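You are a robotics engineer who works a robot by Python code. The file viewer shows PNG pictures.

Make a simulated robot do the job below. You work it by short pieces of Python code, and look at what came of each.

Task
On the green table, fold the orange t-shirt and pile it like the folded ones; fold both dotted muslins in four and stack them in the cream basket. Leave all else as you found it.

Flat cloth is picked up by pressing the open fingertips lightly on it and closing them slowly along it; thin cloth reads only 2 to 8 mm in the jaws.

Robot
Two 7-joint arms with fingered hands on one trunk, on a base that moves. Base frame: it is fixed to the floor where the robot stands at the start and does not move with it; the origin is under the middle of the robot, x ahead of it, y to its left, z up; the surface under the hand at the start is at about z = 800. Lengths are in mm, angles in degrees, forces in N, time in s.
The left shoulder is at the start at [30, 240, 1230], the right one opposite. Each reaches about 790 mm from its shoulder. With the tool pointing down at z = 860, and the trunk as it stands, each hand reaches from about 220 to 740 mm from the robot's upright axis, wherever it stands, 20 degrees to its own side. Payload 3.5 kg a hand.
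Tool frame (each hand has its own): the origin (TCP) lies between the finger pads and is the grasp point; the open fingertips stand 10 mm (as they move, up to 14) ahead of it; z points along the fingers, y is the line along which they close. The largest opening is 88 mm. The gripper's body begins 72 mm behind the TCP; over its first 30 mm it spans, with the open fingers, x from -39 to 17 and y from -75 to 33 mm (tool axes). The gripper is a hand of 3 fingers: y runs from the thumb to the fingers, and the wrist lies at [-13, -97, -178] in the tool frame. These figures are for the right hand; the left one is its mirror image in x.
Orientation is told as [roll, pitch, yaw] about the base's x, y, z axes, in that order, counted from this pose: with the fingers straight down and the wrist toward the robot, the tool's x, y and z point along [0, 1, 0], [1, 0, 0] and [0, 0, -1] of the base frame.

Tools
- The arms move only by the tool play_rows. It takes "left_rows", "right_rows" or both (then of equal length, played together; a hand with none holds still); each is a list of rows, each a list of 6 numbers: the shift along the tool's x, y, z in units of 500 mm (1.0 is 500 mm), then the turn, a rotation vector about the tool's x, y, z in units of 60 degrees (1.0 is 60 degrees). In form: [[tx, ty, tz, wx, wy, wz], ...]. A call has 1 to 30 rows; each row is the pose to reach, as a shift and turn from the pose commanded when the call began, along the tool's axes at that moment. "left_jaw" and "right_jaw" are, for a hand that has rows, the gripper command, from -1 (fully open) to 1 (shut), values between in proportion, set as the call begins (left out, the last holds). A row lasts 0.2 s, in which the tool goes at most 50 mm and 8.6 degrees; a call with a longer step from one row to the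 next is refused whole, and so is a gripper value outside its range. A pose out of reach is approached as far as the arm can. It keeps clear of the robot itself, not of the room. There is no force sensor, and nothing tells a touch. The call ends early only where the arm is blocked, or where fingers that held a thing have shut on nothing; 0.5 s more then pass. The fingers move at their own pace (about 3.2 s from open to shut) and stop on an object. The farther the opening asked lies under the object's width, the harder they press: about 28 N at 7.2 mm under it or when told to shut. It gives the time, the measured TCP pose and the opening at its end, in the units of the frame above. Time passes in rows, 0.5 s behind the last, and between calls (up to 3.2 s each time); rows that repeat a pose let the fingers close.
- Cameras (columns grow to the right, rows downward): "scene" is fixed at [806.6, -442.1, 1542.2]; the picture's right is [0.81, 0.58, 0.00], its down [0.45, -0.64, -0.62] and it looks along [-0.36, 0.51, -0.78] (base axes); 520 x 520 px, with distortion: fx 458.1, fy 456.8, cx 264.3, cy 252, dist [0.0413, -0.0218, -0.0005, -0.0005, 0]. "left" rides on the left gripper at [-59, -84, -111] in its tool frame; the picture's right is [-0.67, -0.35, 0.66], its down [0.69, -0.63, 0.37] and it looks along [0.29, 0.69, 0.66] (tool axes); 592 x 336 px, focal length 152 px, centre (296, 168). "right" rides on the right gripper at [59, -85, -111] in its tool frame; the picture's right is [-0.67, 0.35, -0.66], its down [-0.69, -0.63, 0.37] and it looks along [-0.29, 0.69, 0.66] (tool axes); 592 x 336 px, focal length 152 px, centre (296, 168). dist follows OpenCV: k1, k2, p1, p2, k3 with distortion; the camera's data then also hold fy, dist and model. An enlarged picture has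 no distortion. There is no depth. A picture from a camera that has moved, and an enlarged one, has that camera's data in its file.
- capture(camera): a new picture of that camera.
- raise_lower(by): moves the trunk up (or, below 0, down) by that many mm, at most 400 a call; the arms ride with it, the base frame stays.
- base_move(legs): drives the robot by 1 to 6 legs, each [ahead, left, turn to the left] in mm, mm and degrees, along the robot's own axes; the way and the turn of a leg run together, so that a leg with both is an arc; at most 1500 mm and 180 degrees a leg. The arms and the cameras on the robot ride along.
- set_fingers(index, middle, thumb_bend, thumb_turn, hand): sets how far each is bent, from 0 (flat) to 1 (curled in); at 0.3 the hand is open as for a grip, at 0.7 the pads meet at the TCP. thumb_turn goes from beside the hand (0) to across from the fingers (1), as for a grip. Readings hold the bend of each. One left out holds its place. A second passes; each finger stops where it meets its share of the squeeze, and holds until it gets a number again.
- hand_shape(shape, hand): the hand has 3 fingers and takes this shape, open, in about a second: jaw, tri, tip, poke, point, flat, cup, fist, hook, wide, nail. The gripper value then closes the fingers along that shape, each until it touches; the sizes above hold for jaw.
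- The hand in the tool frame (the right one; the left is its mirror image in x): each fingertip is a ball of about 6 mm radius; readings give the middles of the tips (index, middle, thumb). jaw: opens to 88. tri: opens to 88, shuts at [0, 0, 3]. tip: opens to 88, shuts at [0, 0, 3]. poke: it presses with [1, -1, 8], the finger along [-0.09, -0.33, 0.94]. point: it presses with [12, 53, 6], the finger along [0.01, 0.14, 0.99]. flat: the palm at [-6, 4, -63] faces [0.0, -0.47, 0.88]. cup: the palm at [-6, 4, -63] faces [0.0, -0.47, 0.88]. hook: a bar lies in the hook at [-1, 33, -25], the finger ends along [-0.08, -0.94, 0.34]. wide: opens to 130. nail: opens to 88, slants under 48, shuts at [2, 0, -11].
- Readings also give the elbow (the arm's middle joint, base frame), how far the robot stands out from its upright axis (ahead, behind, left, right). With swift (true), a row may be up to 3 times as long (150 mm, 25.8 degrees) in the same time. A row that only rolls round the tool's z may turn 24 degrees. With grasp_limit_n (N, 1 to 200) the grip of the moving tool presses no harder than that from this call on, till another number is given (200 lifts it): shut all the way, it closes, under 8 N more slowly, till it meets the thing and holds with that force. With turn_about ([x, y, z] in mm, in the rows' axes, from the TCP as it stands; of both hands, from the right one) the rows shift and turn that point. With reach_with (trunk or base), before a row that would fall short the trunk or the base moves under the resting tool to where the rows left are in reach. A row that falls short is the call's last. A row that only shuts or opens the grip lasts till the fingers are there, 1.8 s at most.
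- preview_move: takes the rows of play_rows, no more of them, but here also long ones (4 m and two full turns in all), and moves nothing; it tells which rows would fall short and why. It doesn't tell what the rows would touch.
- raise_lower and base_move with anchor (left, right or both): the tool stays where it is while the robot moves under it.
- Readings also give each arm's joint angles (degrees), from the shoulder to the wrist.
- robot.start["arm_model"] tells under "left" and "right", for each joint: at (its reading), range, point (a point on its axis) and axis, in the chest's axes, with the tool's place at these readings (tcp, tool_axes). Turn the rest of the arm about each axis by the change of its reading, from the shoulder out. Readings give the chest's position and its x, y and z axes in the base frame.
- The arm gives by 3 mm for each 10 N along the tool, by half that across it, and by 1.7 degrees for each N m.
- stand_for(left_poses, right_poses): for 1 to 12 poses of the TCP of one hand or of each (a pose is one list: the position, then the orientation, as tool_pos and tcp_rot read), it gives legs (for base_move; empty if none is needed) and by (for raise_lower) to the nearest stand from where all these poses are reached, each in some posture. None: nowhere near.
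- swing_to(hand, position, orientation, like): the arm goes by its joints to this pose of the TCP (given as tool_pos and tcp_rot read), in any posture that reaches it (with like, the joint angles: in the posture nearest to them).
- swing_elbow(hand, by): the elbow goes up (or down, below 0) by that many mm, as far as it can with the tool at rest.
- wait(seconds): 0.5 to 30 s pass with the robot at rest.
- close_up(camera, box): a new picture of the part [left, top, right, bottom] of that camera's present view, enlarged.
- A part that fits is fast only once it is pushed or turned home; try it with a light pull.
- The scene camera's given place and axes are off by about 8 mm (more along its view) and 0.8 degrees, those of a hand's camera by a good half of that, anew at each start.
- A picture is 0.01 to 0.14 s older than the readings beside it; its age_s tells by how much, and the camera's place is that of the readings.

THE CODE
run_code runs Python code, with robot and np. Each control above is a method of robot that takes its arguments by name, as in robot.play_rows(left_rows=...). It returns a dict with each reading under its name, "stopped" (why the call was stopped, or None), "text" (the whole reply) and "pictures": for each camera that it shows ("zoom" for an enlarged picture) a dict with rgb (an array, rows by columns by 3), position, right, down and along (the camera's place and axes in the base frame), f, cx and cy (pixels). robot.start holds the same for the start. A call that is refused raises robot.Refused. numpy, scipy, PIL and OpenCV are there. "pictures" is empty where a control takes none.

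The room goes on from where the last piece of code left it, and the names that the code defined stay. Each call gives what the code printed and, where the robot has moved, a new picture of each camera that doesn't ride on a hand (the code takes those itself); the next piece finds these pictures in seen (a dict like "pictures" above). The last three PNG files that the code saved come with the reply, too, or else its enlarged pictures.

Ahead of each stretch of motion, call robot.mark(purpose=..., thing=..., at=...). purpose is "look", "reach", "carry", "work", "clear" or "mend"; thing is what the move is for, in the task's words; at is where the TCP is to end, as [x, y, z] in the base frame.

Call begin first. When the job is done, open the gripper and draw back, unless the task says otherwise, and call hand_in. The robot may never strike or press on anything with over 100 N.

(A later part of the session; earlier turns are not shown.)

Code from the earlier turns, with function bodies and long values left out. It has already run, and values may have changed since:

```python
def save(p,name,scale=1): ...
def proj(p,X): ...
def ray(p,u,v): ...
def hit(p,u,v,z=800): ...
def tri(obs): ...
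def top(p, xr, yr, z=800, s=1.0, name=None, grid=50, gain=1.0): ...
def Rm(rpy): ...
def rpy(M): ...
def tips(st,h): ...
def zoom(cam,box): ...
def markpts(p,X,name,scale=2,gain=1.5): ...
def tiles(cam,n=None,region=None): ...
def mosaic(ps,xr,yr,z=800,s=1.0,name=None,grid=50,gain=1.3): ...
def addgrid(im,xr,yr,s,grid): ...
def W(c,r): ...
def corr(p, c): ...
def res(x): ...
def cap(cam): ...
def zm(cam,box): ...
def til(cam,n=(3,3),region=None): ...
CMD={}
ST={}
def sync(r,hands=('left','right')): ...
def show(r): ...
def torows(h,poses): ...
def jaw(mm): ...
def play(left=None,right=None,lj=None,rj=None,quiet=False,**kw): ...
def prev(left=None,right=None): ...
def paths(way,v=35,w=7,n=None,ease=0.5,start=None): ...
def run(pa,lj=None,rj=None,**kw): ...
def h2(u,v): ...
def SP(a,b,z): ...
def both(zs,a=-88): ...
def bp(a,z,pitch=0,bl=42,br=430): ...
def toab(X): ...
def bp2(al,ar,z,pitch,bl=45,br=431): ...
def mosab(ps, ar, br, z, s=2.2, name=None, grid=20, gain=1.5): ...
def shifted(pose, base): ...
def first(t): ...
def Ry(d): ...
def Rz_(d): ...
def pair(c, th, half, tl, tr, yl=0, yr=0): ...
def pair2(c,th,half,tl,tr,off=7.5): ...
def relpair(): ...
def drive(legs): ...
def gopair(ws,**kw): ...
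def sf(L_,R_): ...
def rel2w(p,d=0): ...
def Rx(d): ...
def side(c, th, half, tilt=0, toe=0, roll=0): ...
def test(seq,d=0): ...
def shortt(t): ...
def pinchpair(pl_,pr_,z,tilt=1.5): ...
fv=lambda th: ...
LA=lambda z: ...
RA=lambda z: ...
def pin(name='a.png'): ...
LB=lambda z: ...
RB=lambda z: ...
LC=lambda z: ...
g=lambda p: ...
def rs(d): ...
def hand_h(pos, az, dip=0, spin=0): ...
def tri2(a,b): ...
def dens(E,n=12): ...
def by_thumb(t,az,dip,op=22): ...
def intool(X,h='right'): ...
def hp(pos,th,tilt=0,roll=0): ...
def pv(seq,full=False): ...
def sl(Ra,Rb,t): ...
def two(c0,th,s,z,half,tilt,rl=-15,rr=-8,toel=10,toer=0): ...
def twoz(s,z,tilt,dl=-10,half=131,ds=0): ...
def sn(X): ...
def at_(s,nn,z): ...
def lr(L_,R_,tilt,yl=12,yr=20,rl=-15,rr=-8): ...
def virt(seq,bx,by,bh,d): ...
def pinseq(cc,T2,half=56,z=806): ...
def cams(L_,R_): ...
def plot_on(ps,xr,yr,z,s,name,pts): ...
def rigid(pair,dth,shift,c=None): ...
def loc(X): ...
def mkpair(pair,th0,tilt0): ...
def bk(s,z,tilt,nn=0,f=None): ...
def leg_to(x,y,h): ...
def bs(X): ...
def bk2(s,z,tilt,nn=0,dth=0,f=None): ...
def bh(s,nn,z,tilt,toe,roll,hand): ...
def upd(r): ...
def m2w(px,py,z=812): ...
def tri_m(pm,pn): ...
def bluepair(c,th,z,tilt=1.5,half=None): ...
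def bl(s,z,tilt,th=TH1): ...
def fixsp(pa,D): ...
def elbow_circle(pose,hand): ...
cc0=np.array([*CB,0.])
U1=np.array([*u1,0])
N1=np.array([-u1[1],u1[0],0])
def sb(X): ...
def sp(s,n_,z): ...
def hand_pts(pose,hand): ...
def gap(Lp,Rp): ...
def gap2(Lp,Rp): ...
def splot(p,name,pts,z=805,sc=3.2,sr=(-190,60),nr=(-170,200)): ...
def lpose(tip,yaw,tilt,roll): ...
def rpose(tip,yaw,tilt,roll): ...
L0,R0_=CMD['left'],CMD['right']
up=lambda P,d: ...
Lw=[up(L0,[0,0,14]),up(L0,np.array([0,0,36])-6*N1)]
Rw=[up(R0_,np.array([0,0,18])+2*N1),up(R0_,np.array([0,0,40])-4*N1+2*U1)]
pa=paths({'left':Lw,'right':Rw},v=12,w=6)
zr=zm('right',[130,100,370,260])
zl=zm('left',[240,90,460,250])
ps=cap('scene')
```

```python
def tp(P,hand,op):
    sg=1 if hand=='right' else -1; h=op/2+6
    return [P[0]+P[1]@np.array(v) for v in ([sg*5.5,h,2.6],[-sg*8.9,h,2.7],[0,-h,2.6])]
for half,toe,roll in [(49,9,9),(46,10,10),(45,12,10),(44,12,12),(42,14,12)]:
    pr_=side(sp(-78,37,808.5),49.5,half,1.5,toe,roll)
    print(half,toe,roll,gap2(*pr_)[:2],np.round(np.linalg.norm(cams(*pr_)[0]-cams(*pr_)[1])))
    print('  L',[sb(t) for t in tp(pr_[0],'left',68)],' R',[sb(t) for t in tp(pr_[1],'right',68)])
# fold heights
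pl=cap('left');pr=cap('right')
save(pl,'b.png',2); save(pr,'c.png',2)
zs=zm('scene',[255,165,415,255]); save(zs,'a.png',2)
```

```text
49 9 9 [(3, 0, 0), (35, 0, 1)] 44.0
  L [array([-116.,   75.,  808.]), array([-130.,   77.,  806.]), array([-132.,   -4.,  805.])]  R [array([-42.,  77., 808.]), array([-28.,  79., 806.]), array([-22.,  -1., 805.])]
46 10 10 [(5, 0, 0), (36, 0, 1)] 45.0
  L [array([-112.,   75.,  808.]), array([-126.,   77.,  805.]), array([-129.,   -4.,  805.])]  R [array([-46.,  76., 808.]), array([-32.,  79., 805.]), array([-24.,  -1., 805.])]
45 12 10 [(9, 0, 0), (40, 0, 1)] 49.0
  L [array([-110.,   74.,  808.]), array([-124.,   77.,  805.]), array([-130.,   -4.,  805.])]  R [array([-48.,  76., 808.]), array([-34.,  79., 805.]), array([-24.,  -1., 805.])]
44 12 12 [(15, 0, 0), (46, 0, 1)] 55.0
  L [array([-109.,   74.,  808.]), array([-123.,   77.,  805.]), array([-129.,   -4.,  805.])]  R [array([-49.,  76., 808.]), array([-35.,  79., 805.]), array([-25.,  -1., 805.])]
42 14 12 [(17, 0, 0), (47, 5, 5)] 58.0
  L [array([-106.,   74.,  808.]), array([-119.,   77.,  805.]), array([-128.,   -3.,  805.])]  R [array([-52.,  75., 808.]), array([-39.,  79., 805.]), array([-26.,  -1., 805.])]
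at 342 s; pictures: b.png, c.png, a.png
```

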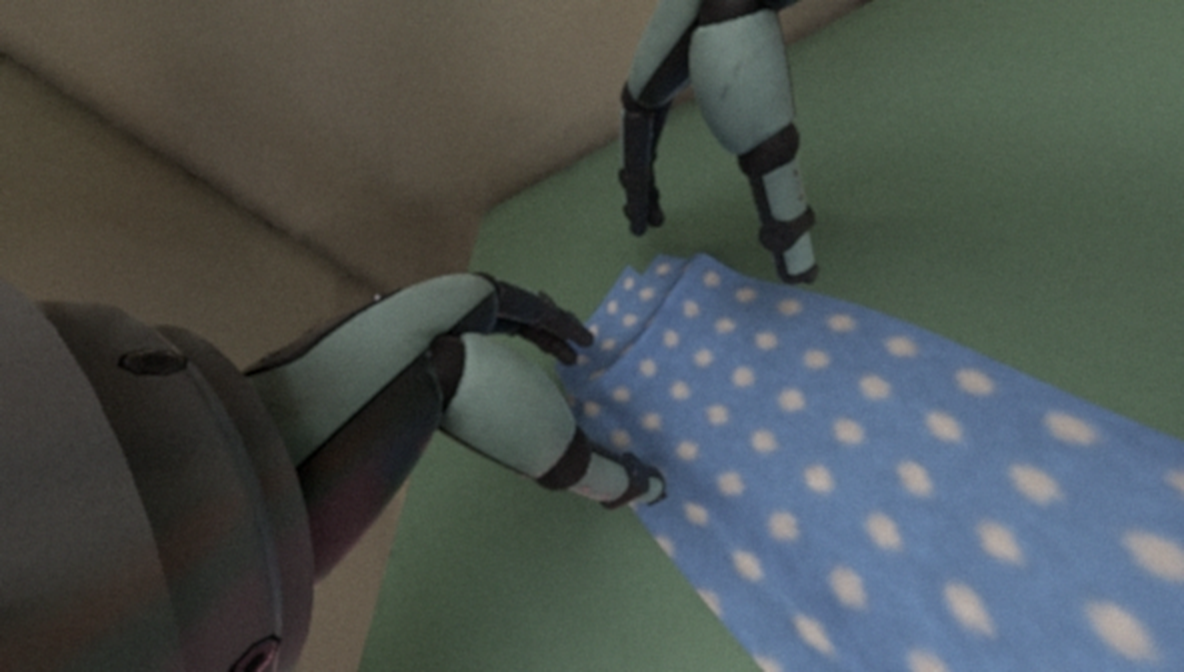

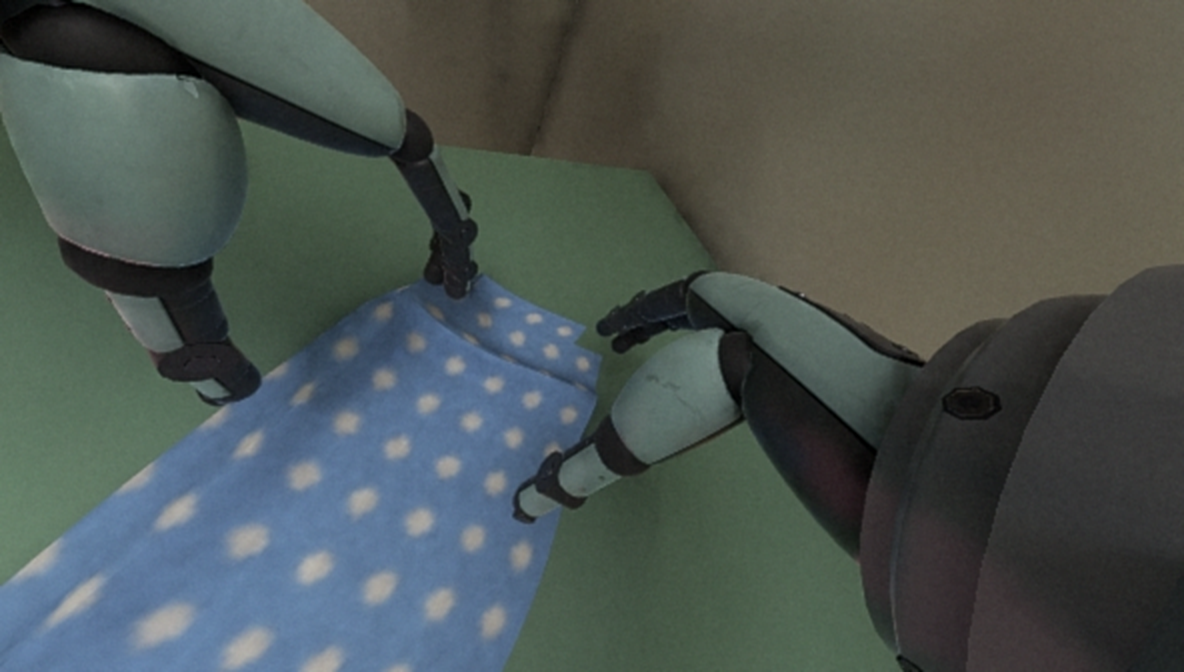

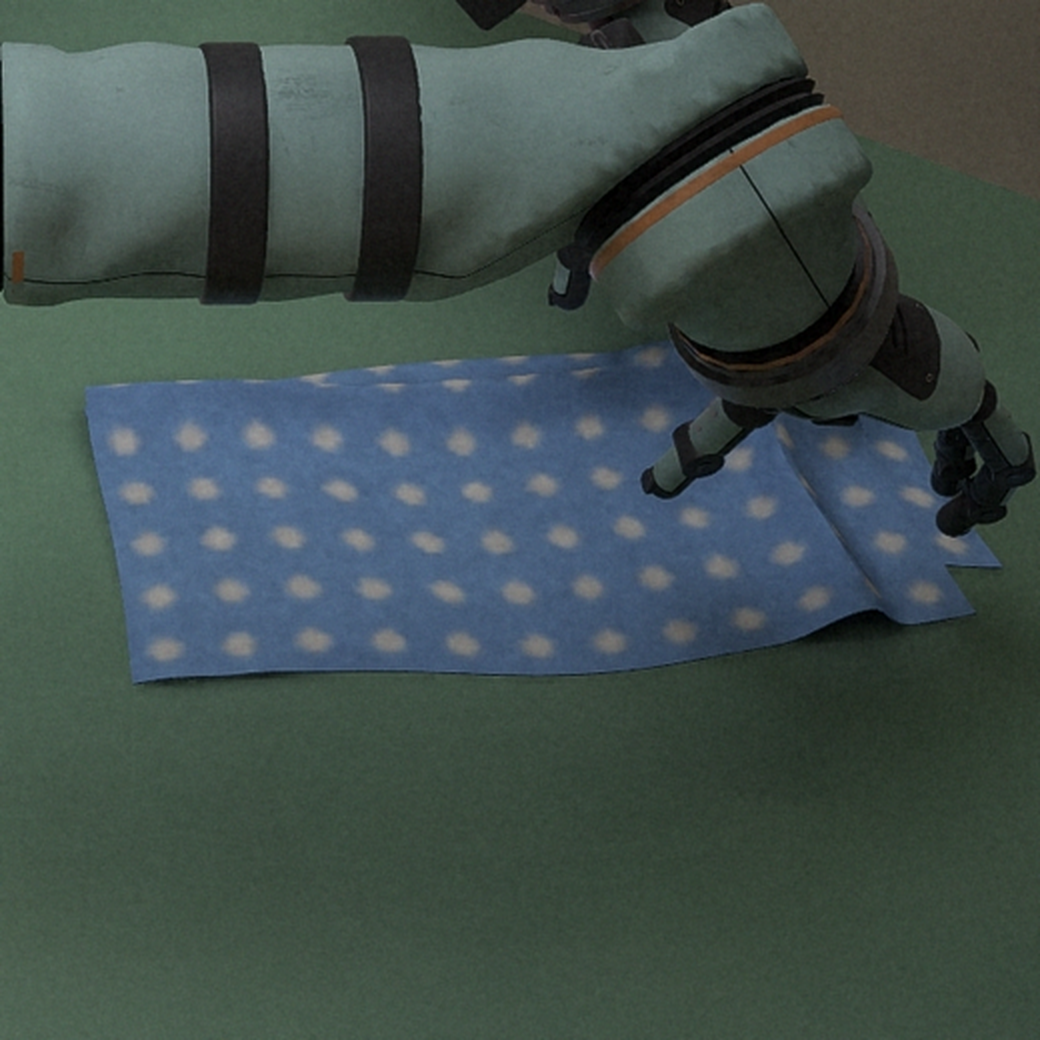

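```python
from scipy import ndimage as ndi
def dots(p,minA=6,maxA=4000,sig=1.2):
    im=p['rgb'].astype(float); g=lambda a,s:ndi.gaussian_filter(a,s)
    R_,G_,B_=[g(im[...,i],sig) for i in range(3)]
    blue=(B_-R_)>0.28*B_
    blue&=(B_>G_*1.1)
    ratio=R_/np.maximum(B_,1)
    filled=ndi.binary_fill_holes(ndi.binary_closing(blue,iterations=1))
    m=filled&~blue&(ratio>0.8)
    lab,n=ndi.label(m);out=[]
    for i in range(1,n+1):
        w=(lab==i);a=w.sum()
        if minA<=a<=maxA:
            yy,xx=np.nonzero(w);ww=ratio[w]-0.75
            out.append(((xx*ww).sum()/ww.sum(),(yy*ww).sum()/ww.sum(),a))
    return out
views=[zm('scene',[260,170,410,250]),zm('left',[290,130,450,260]),zm('left',[350,170,590,335]),zm('right',[150,140,310,260]),zm('right',[60,200,290,335])]
obs=[]
for k,v in enumerate(views):
    D=dots(v); print(k,len(D))
    for u,vv,a in D: obs.append((k,u,vv,hit(v,u,vv,806)))
# group by scene dots
res=[]
for k,u,vv,X in obs:
    if k!=0: continue
    best=None
    for z in np.arange(800,830,1.):
        Xz=hit(views[0],u,vv,z);grp=[(views[0],u,vv)];sc=0
        for kk in range(1,5):
            c=[(np.linalg.norm(hit(views[kk],o[1],o[2],z)-Xz),o) for o in obs if o[0]==kk]
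            if c:
                d,o=min(c,key=lambda t:t[0])
                if d<5: grp.append((views[kk],o[1],o[2]));sc+=5-d
        if best is None or sc>best[0]: best=(sc,grp)
    if len(best[1])>=2:
        Y,e=tri(best[1]); res.append((Y,len(best[1]),max(e)))
rows=sorted([((Y-cc0)@U1,(Y-cc0)@N1,Y[2],n,e) for Y,n,e in res],key=lambda t:(round(t[1]/25),-t[0]))
last=None
for s_,n_,z_,n,e in rows:
    c=round(n_/25)
    if c!=last: print()
    last=c; print('(%4.0f,%4.0f,%5.1f;%d,%.1f)'%(s_,n_,z_,n,e),end=' ')
```

```text
0 59
1 37
2 30
3 29
4 20

( -77, -47,803.1;2,0.1) 
( -22, -27,803.6;2,0.0) ( -47, -25,803.4;2,0.0) ( -71, -23,802.9;2,0.0) ( -96, -23,803.2;2,0.0) 
( -16,  -3,803.0;2,0.1) ( -40,  -0,803.6;3,0.1) ( -65,  -0,803.1;3,0.1) ( -89,   1,802.9;2,0.1) (-114,   3,803.8;3,0.8) (-134,   6,813.1;2,0.4) 
( -11,  23,802.4;3,1.0) ( -35,  24,803.3;4,1.1) ( -60,  24,803.3;4,1.0) ( -85,  25,803.4;4,0.9) (-111,  27,803.0;3,0.8) (-132,  30,811.8;3,0.5) 
(  -8,  47,802.3;3,0.9) ( -33,  48,803.4;4,1.0) ( -58,  48,803.1;4,0.9) ( -84,  49,804.0;4,0.8) (-109,  51,803.2;5,0.7) (-130,  55,812.0;3,0.5) 
(  -7,  72,802.6;2,0.4) ( -33,  73,802.8;4,0.8) ( -58,  72,802.8;5,0.7) ( -84,  73,802.7;5,0.7) (-109,  75,803.6;5,0.7) (-110,  68,829.6;3,0.9) 
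(  -8,  97,802.7;2,0.4) ( -34,  97,802.8;4,0.7) ( -58,  97,803.0;5,0.7) (-107,  99,804.6;4,0.7) (-126, 102,817.7;2,0.5) 
(  -8, 120,808.2;4,0.8) ( -33, 121,805.8;3,0.7) ( -57, 120,804.7;3,0.6) ( -80, 136,815.1;4,0.6) 
(  -8, 162,802.6;3,0.7) ( -32, 159,803.5;3,0.7) ( -54, 162,826.2;2,0.5) ( -57, 157,803.1;3,0.7) ( -81, 158,804.4;3,0.7) 
( -53, 179,802.3;3,0.7)
at 342 s; pictures: 1012_zoom.png, 1013_zoom.png, 1014_zoom.png
```

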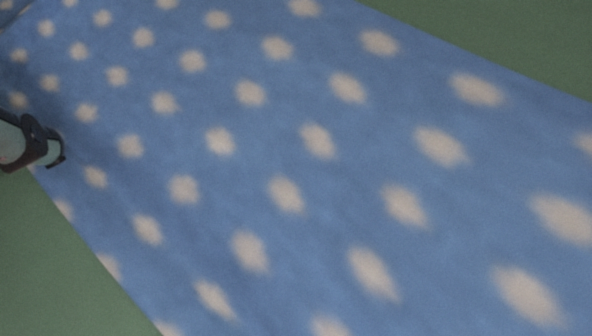

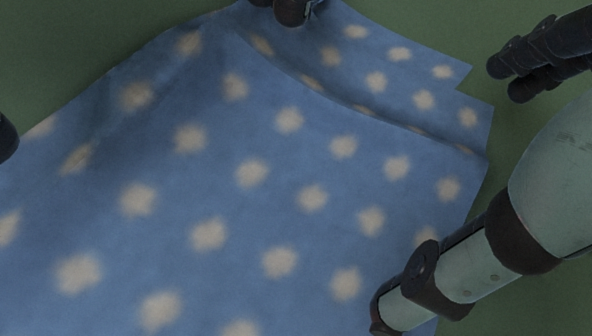

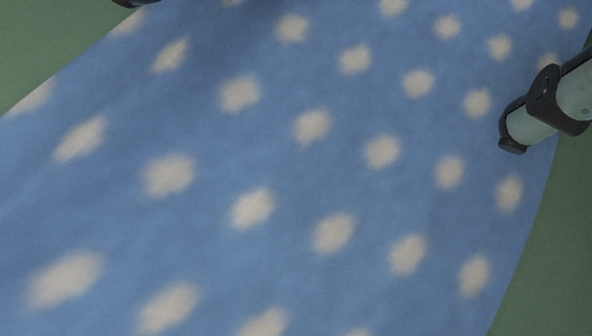

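```python
for half,toe,roll in [(42,10,12),(41,10,13),(40,10,14),(40,12,12),(40,11,13),(38,12,14),(38,10,15),(40,8,16)]:
    pr_=side(sp(-78,38.5,808.5),45,half,1.5,toe,roll)
    print(half,toe,roll,gap2(*pr_)[:2],np.round(np.linalg.norm(cams(*pr_)[0]-cams(*pr_)[1])),pv([pr_]))
    print('  L',[sb(t) for t in tp(pr_[0],'left',68)],' R',[sb(t) for t in tp(pr_[1],'right',68)])
print(ST['left_elbow'],ST['right_elbow'],ST['left_joints'] if 'left_joints' in ST else [k for k in ST])
```

```text
42 10 12 [(5, 0, 0), (37, 0, 1)] 45.0 OK
  L [array([-105.,   78.,  808.]), array([-119.,   82.,  805.]), array([-128.,    2.,  805.])]  R [array([-47.,  75., 808.]), array([-33.,  77., 805.]), array([-32.,  -3., 805.])]
41 10 13 [(7, 0, 0), (39, 0, 1)] 47.0 OK
  L [array([-104.,   78.,  808.]), array([-118.,   82.,  805.]), array([-127.,    2.,  805.])]  R [array([-48.,  75., 808.]), array([-34.,  77., 805.]), array([-33.,  -3., 805.])]
40 10 14 [(9, 0, 0), (41, 0, 1)] 49.0 OK
  L [array([-103.,   78.,  808.]), array([-117.,   81.,  805.]), array([-126.,    2.,  805.])]  R [array([-49.,  75., 808.]), array([-35.,  77., 805.]), array([-34.,  -3., 805.])]
40 12 12 [(7, 0, 0), (38, 0, 1)] 47.0 OK
  L [array([-102.,   78.,  808.]), array([-115.,   81.,  805.]), array([-128.,    2.,  805.])]  R [array([-50.,  75., 808.]), array([-36.,  77., 805.]), array([-32.,  -3., 805.])]
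40 11 13 [(8, 0, 0), (40, 0, 1)] 48.0 OK
  L [array([-102.,   78.,  808.]), array([-116.,   81.,  805.]), array([-127.,    2.,  805.])]  R [array([-50.,  75., 808.]), array([-36.,  77., 805.]), array([-33.,  -3., 805.])]
38 12 14 [(11, 0, 0), (43, 0, 1)] 52.0 OK
  L [array([-100.,   78.,  808.]), array([-113.,   81.,  805.]), array([-126.,    2.,  805.])]  R [array([-52.,  75., 808.]), array([-38.,  77., 805.]), array([-34.,  -3., 805.])]
38 10 15 [(9, 0, 0), (41, 0, 1)] 50.0 OK
  L [array([-101.,   78.,  808.]), array([-115.,   81.,  805.]), array([-124.,    1.,  805.])]  R [array([-51.,  75., 808.]), array([-37.,  77., 805.]), array([-36.,  -3., 805.])]
40 8 16 [(11, 0, 0), (44, 0, 1)] 52.0 OK
  L [array([-104.,   79.,  809.]), array([-118.,   81.,  805.]), array([-125.,    1.,  805.])]  R [array([-48.,  76., 809.]), array([-34.,  77., 805.]), array([-35.,  -3., 805.])]
[228.0, 578.0, 993.0] [336.0, 43.0, 1053.0] ['stopped', 't', 'left_tool_pos', 'left_tcp_rot', 'left_opening', 'left_shape', 'left_bend', 'left_fingertips', 'left_joint angles', 'left_elbow', 'right_tool_pos', 'right_tcp_rot', 'right_opening', 'right_shape', 'right_bend', 'right_fingertips', 'right_joint angles', 'right_elbow', 'trunk travel left (down, up)', 'robot x, y, heading', 'stands out', 'chest position', 'chest axes', 'arm_model', "left joints allow a turn about the tool's z of", "right joints allow a turn about the tool's z of"]
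at 342 s; pictures: scene
```

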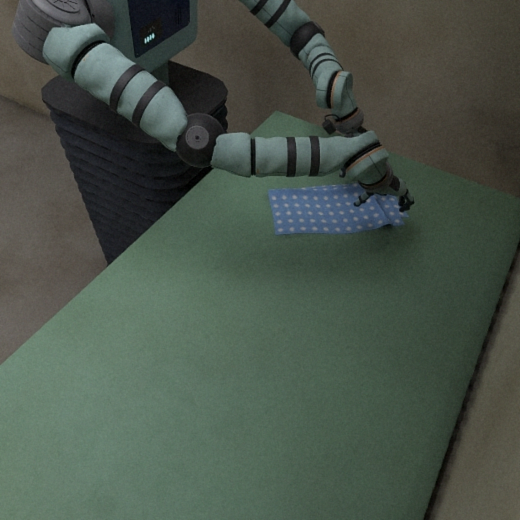

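```python
G=lambda z,cs=-78,cn=38.5: side(sp(cs,cn,z),45,41,1.5,10,13)
H=G(836)
mid=G(850,cn=70)
mid=((mid[0][0],sl(CMD['left'][1],H[0][1],0.6)),(mid[1][0]+4*U1,sl(CMD['right'][1],H[1][1],0.6)))
pa=paths({'left':[mid[0],H[0]],'right':[mid[1],H[1]]},v=20,w=4)
print(len(pa['left']),prev(**pa)[:22],[int(gap(p,q)) for p,q in zip(pa['left'],pa['right'])])
if min(gap(p,q) for p,q in zip(pa['left'],pa['right']))>3:
    robot.mark(purpose='reach',thing='blue dotted muslin',at=[float(x) for x in G(808.5)[1][0]])
    r=run(pa,lj=jaw(68),rj=jaw(68))
    pl=cap('left');pr=cap('right')
    save(pl,'b.png',2); save(pr,'c.png',2)
    ps=cap('scene');splot(ps,'a.png',list(tips(ST,'left'))+list(tips(ST,'right')))
    print([sb(t) for t in tips(ST,'left')],[sb(t) for t in tips(ST,'right')],ST['left_elbow'],ST['right_elbow'])
```

```text
6 every row is in reach
 [19, 14, 10, 8, 7, 7]
t 343.2 stopped: None base [-17.8, 228.3, 5.7]
  left [483.8, 311.7, 838.4] [-12.7, -1.7, 34.7] open 69.1 err [-0.    1.91  2.4 ]
  right [541.1, 251.9, 837.4] [12.7, -1.6, 54.9] open 67.2 err [-0.69  0.09  1.4 ]
[array([-105.,   79.,  838.]), array([-119.,   83.,  835.]), array([-129.,    2.,  835.])] [array([-49.,  75., 836.]), array([-35.,  77., 834.]), array([-33.,  -5., 834.])] [212.0, 533.0, 958.0] [299.0, -42.0, 994.0]
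at 343 s; pictures: scene, b.png, c.png, a.png
```

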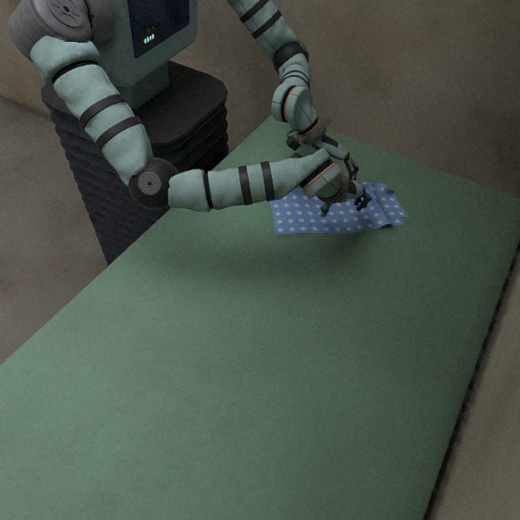

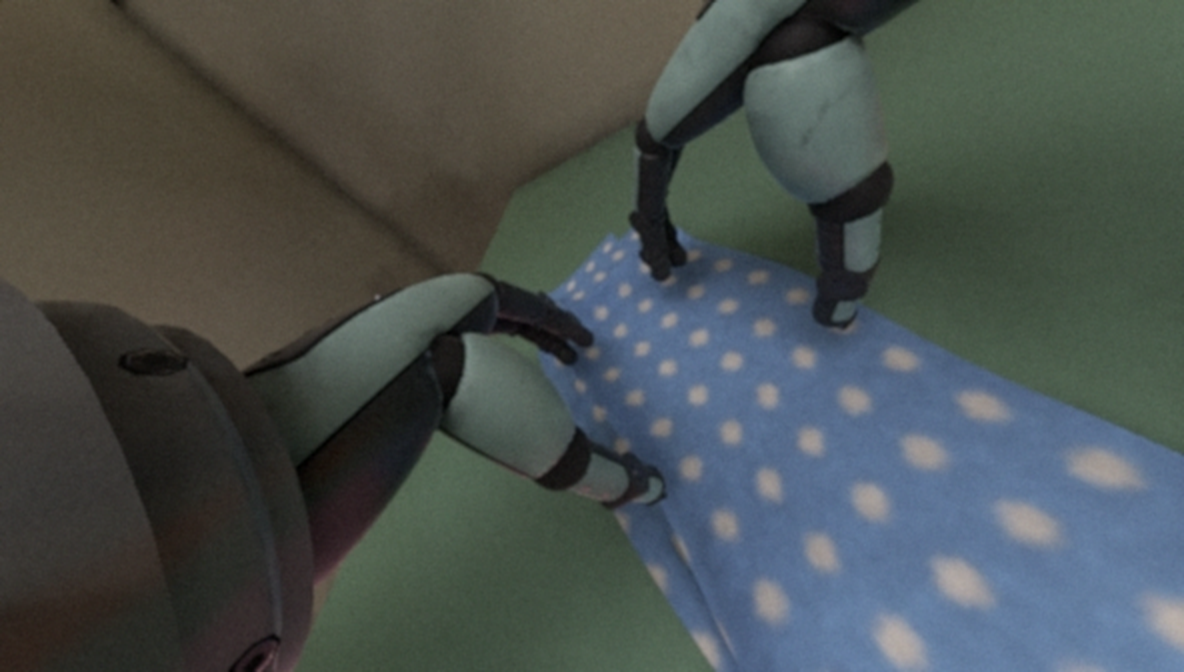

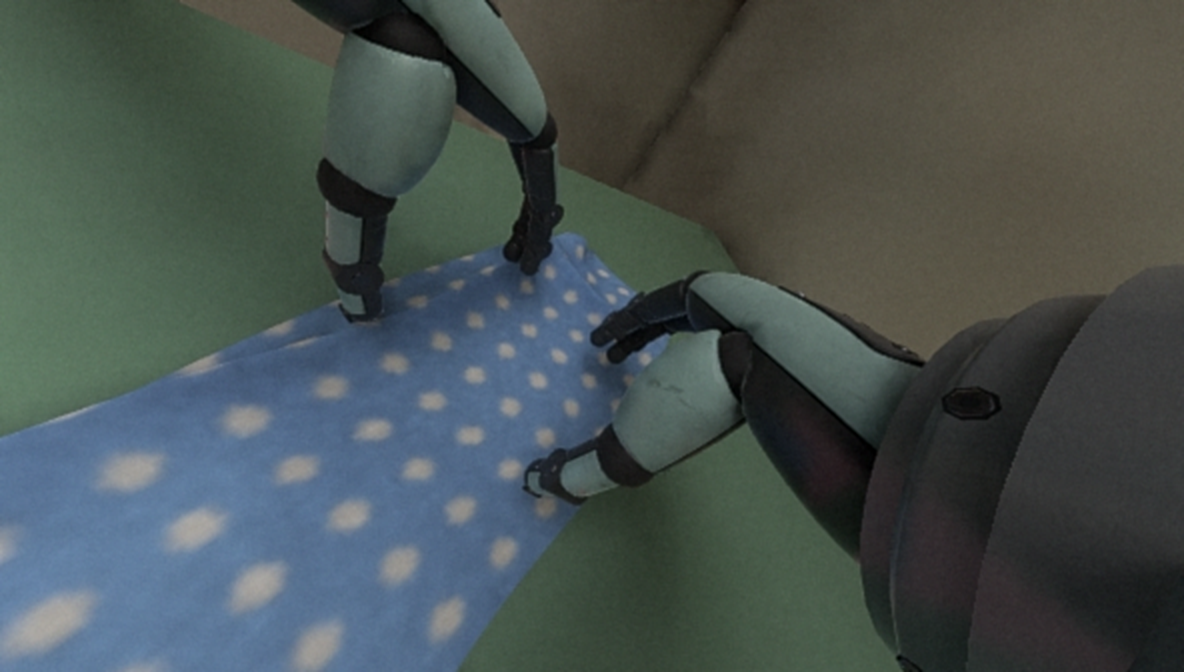

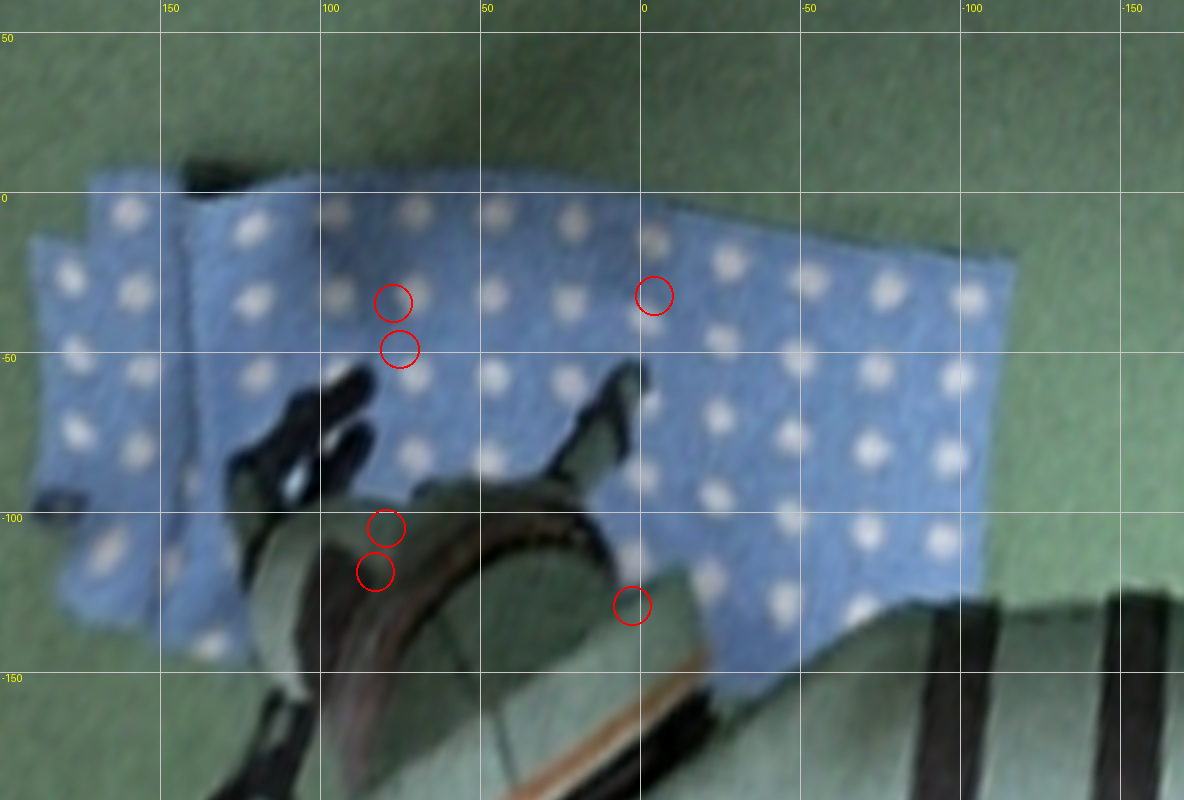

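```python
G=lambda z,cs=-80,cn=38: side(sp(cs,cn,z),45,39,1.5,10,14.5)
Pz=G(808.5)
pa=paths({'left':[G(820)[0],Pz[0]],'right':[G(820)[1],Pz[1]]},v=9,w=4)
print(len(pa['left']),prev(**pa)[:22],[int(gap(p,q)) for p,q in zip(pa['left'],pa['right'])])
r=run(pa)
print([np.round(t[2],1) for t in tips(ST,'left')],[np.round(t[2],1) for t in tips(ST,'right')])
print([sb(t) for t in tips(ST,'left')],[sb(t) for t in tips(ST,'right')])
zr=zm('right',[130,100,370,280]); zl=zm('left',[240,90,460,280])
save(zr,'b.png',2); save(zl,'c.png',2)
```

```text
4 every row is in reach
 [7, 8, 9, 9]
t 344.4 stopped: None base [-17.8, 228.3, 5.7]
  left [482.3, 311.1, 811.6] [-14.0, -1.7, 34.7] open 69.3 err [-1.1   1.75  3.1 ]
  right [537.9, 254.6, 812.0] [14.1, -1.7, 54.9] open 67.0 err [-0.65  0.41  3.5 ]
[np.float64(811.6), np.float64(808.1), np.float64(807.8)] [np.float64(810.7), np.float64(808.3), np.float64(809.0)]
[array([-106.,   78.,  812.]), array([-119.,   81.,  808.]), array([-130.,    1.,  808.])] [array([-53.,  75., 811.]), array([-39.,  77., 808.]), array([-37.,  -5., 809.])]
at 344 s; pictures: scene, b.png, c.png
```

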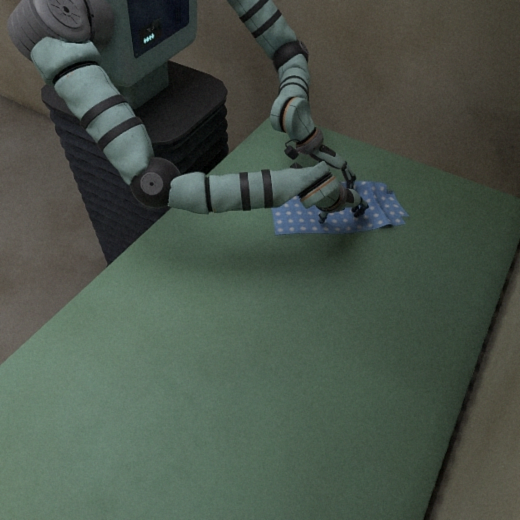

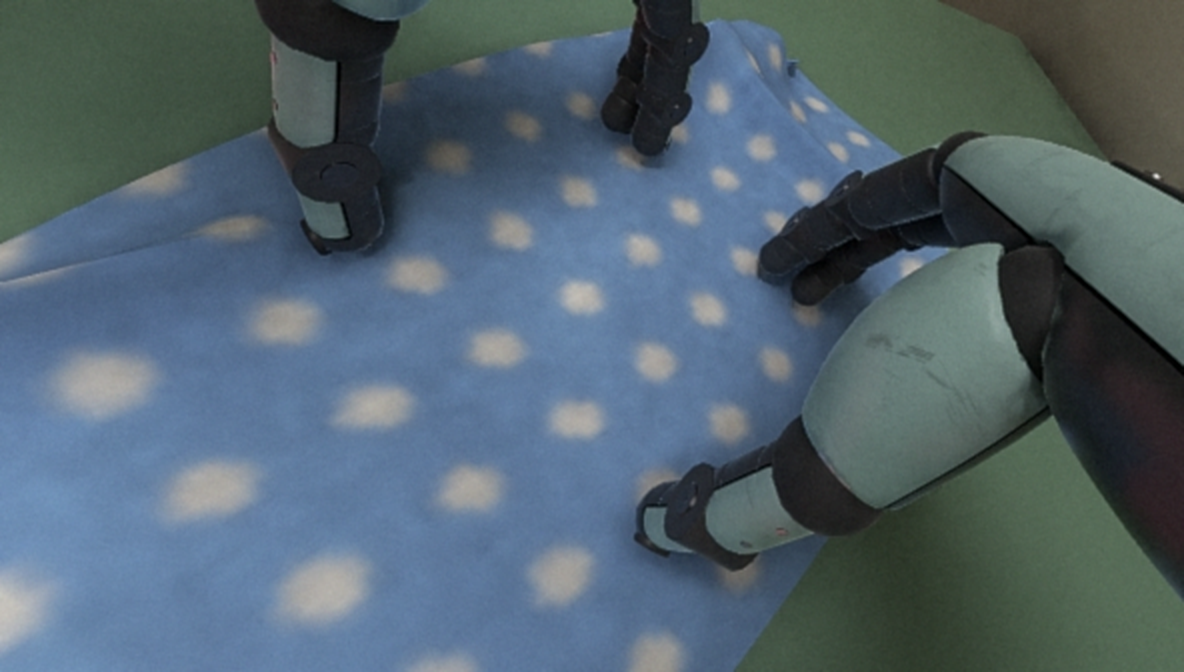

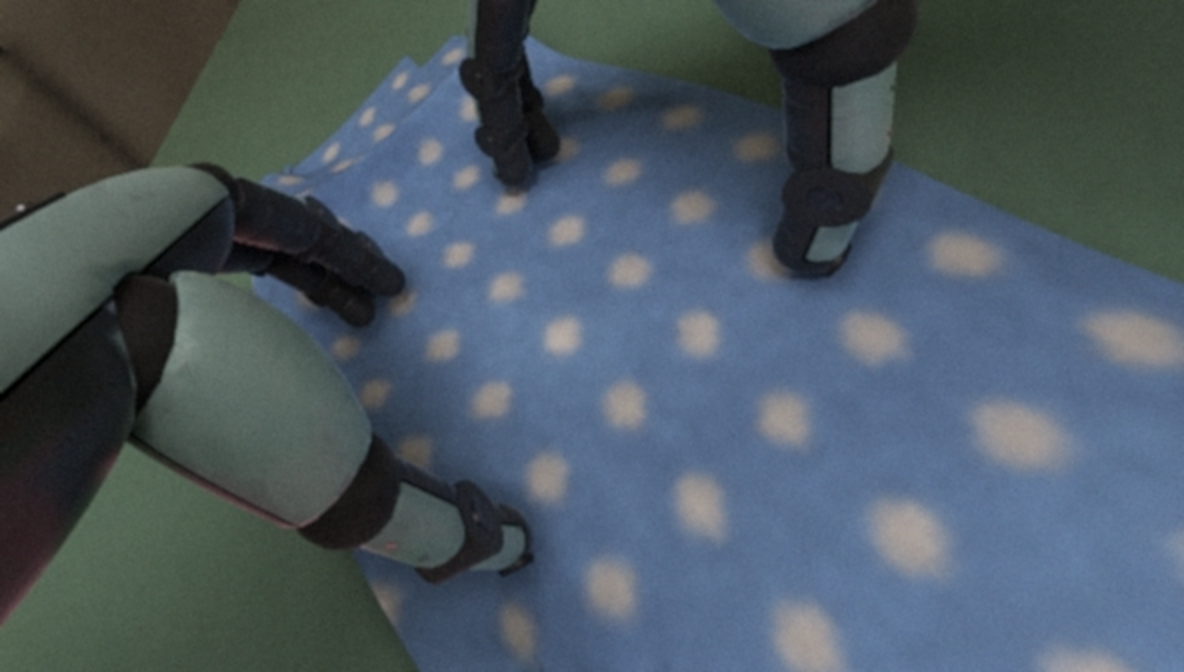

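```python
Lc=(Pz[0][0]+np.array([0,0,-1.3]),Pz[0][1]); Rc=Pz[1]
robot.mark(purpose='work',thing='blue dotted muslin',at=[float(x) for x in Rc[0]])
r=play(left=[Lc]*12,right=[Rc]*12,lj=1.0,rj=1.0)
print([sb(t) for t in tips(ST,'left')],[sb(t) for t in tips(ST,'right')])
zr=zm('right',[130,70,400,280]); zl=zm('left',[200,70,470,280])
save(zr,'b.png',2); save(zl,'c.png',2)
ps=cap('scene');splot(ps,'a.png',list(tips(ST,'left'))+list(tips(ST,'right')))
```

```text
t 347.2 stopped: None base [-17.8, 228.3, 5.7]
  left [483.5, 311.0, 811.8] [-14.1, -1.8, 34.6] open 10.9 err [0.1  1.65 4.6 ]
  right [537.6, 256.2, 812.9] [14.2, -1.9, 55.0] open 5.7 err [-0.95  2.01  4.4 ]
[array([-114.,   41.,  811.]), array([-123.,   61.,  807.]), array([-122.,   27.,  809.])] [array([-49.,  40., 811.]), array([-37.,  54., 807.]), array([-42.,  27., 810.])]
at 348 s; pictures: scene, b.png, c.png, a.png
```

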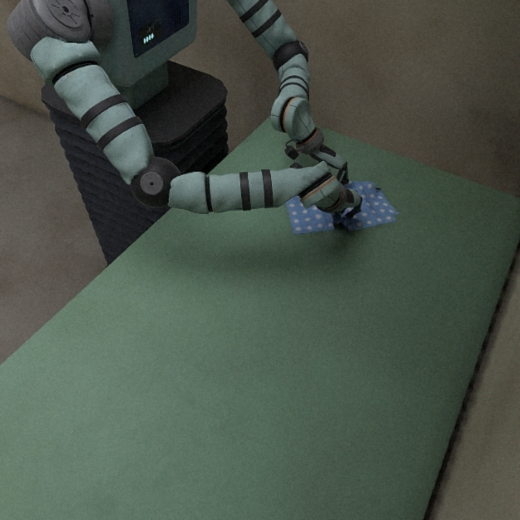

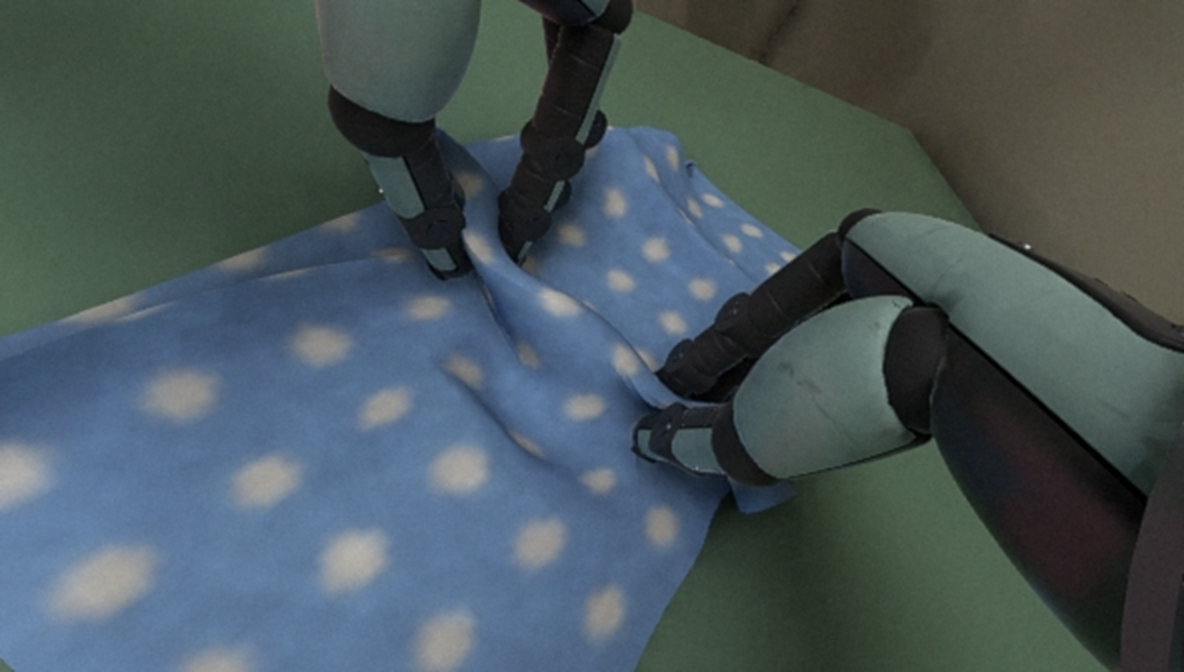

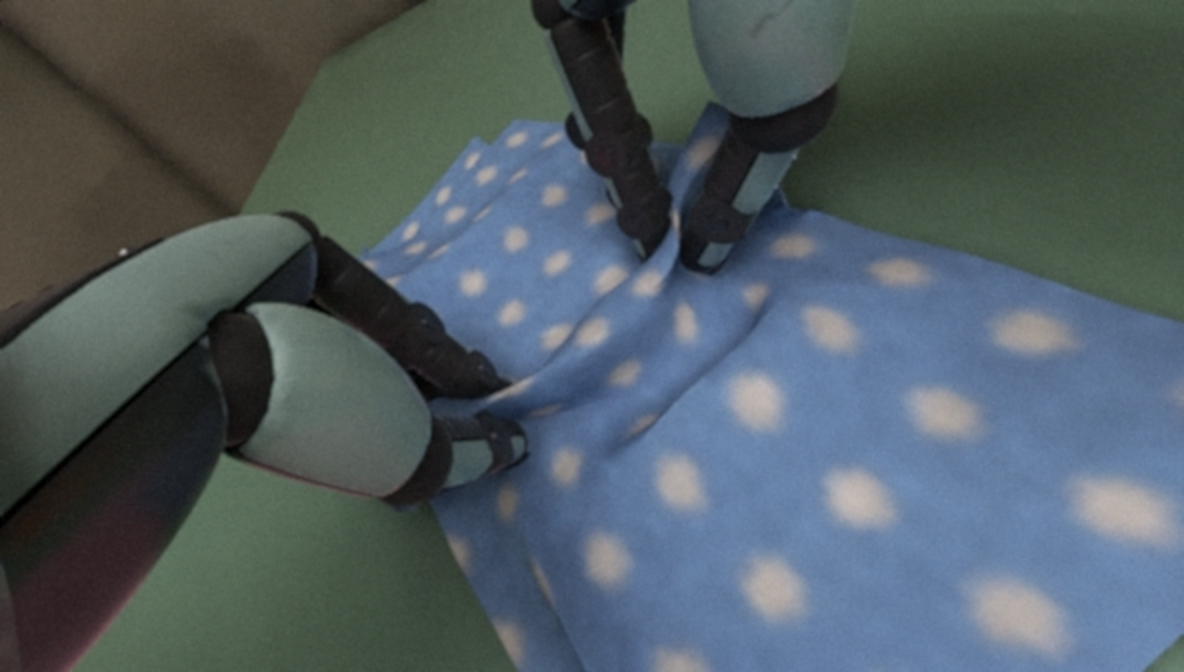

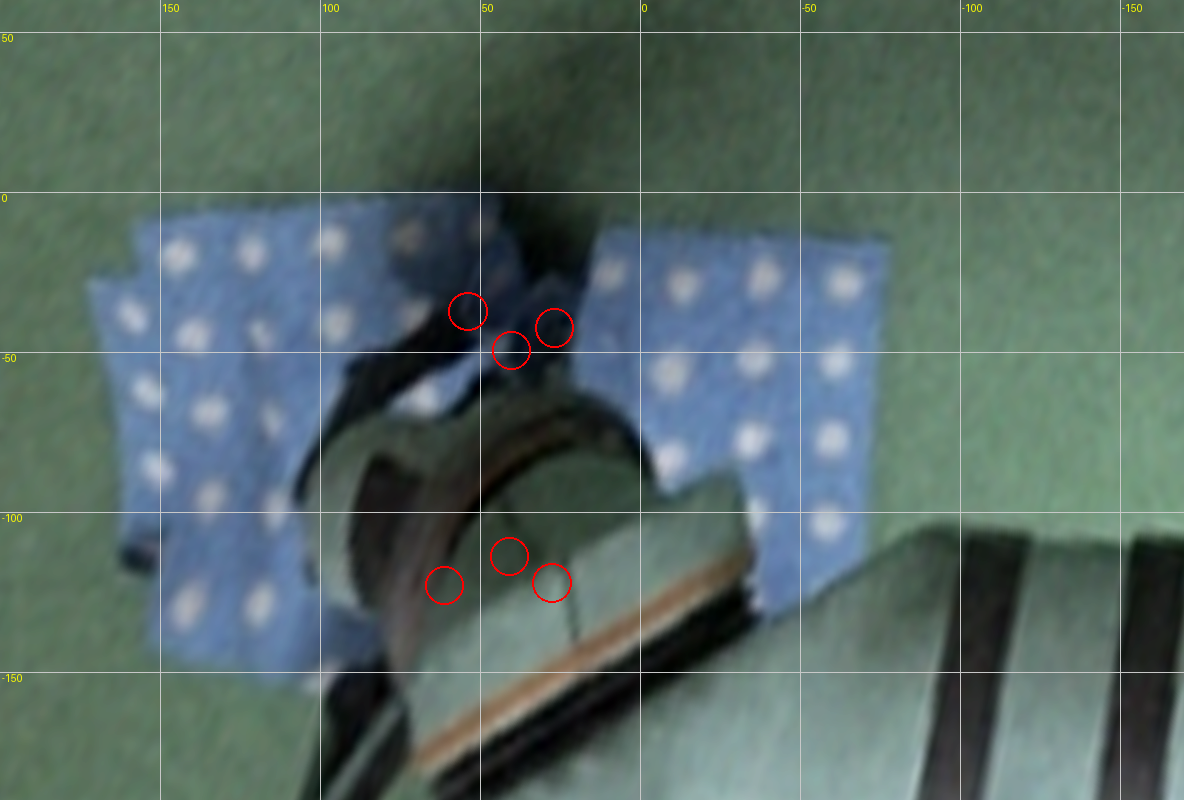

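```python
rowsL=[(Lc[0]+np.array([0,0,d]),Lc[1]) for d in (1.5,2.8,3.3,3.6,3.8,4.5,8,14,22,32,42)]
rowsR=[(Rc[0]+np.array([0,0,d]),Rc[1]) for d in (1.2,2.2,2.7,3.0,3.2,3.8,7,13,21,31,40.7)]
robot.mark(purpose='work',thing='blue dotted muslin',at=[float(x) for x in rowsR[-1][0]])
r=play(left=rowsL,right=rowsR)
print([sb(t) for t in tips(ST,'left')],[sb(t) for t in tips(ST,'right')])
zr=zm('right',[130,70,400,300]); zl=zm('left',[200,70,470,300])
save(zr,'b.png',2); save(zl,'c.png',2)
zs=zm('scene',[280,160,410,250]); save(zs,'a.png',2)
```

```text
t 350.9 stopped: None base [-17.8, 228.3, 5.7]
  left [482.8, 311.0, 850.8] [-14.0, -1.6, 34.7] open 0.0 err [-0.6   1.65  1.6 ]
  right [537.5, 254.4, 850.7] [14.1, -1.5, 54.8] open 0.0 err [-1.05  0.21  1.5 ]
[array([-113.,   43.,  849.]), array([-127.,   50.,  848.]), array([-121.,   33.,  848.])] [array([-48.,  37., 849.]), array([-34.,  43., 848.]), array([-42.,  29., 848.])]
at 351 s; pictures: scene, b.png, c.png, a.png
```

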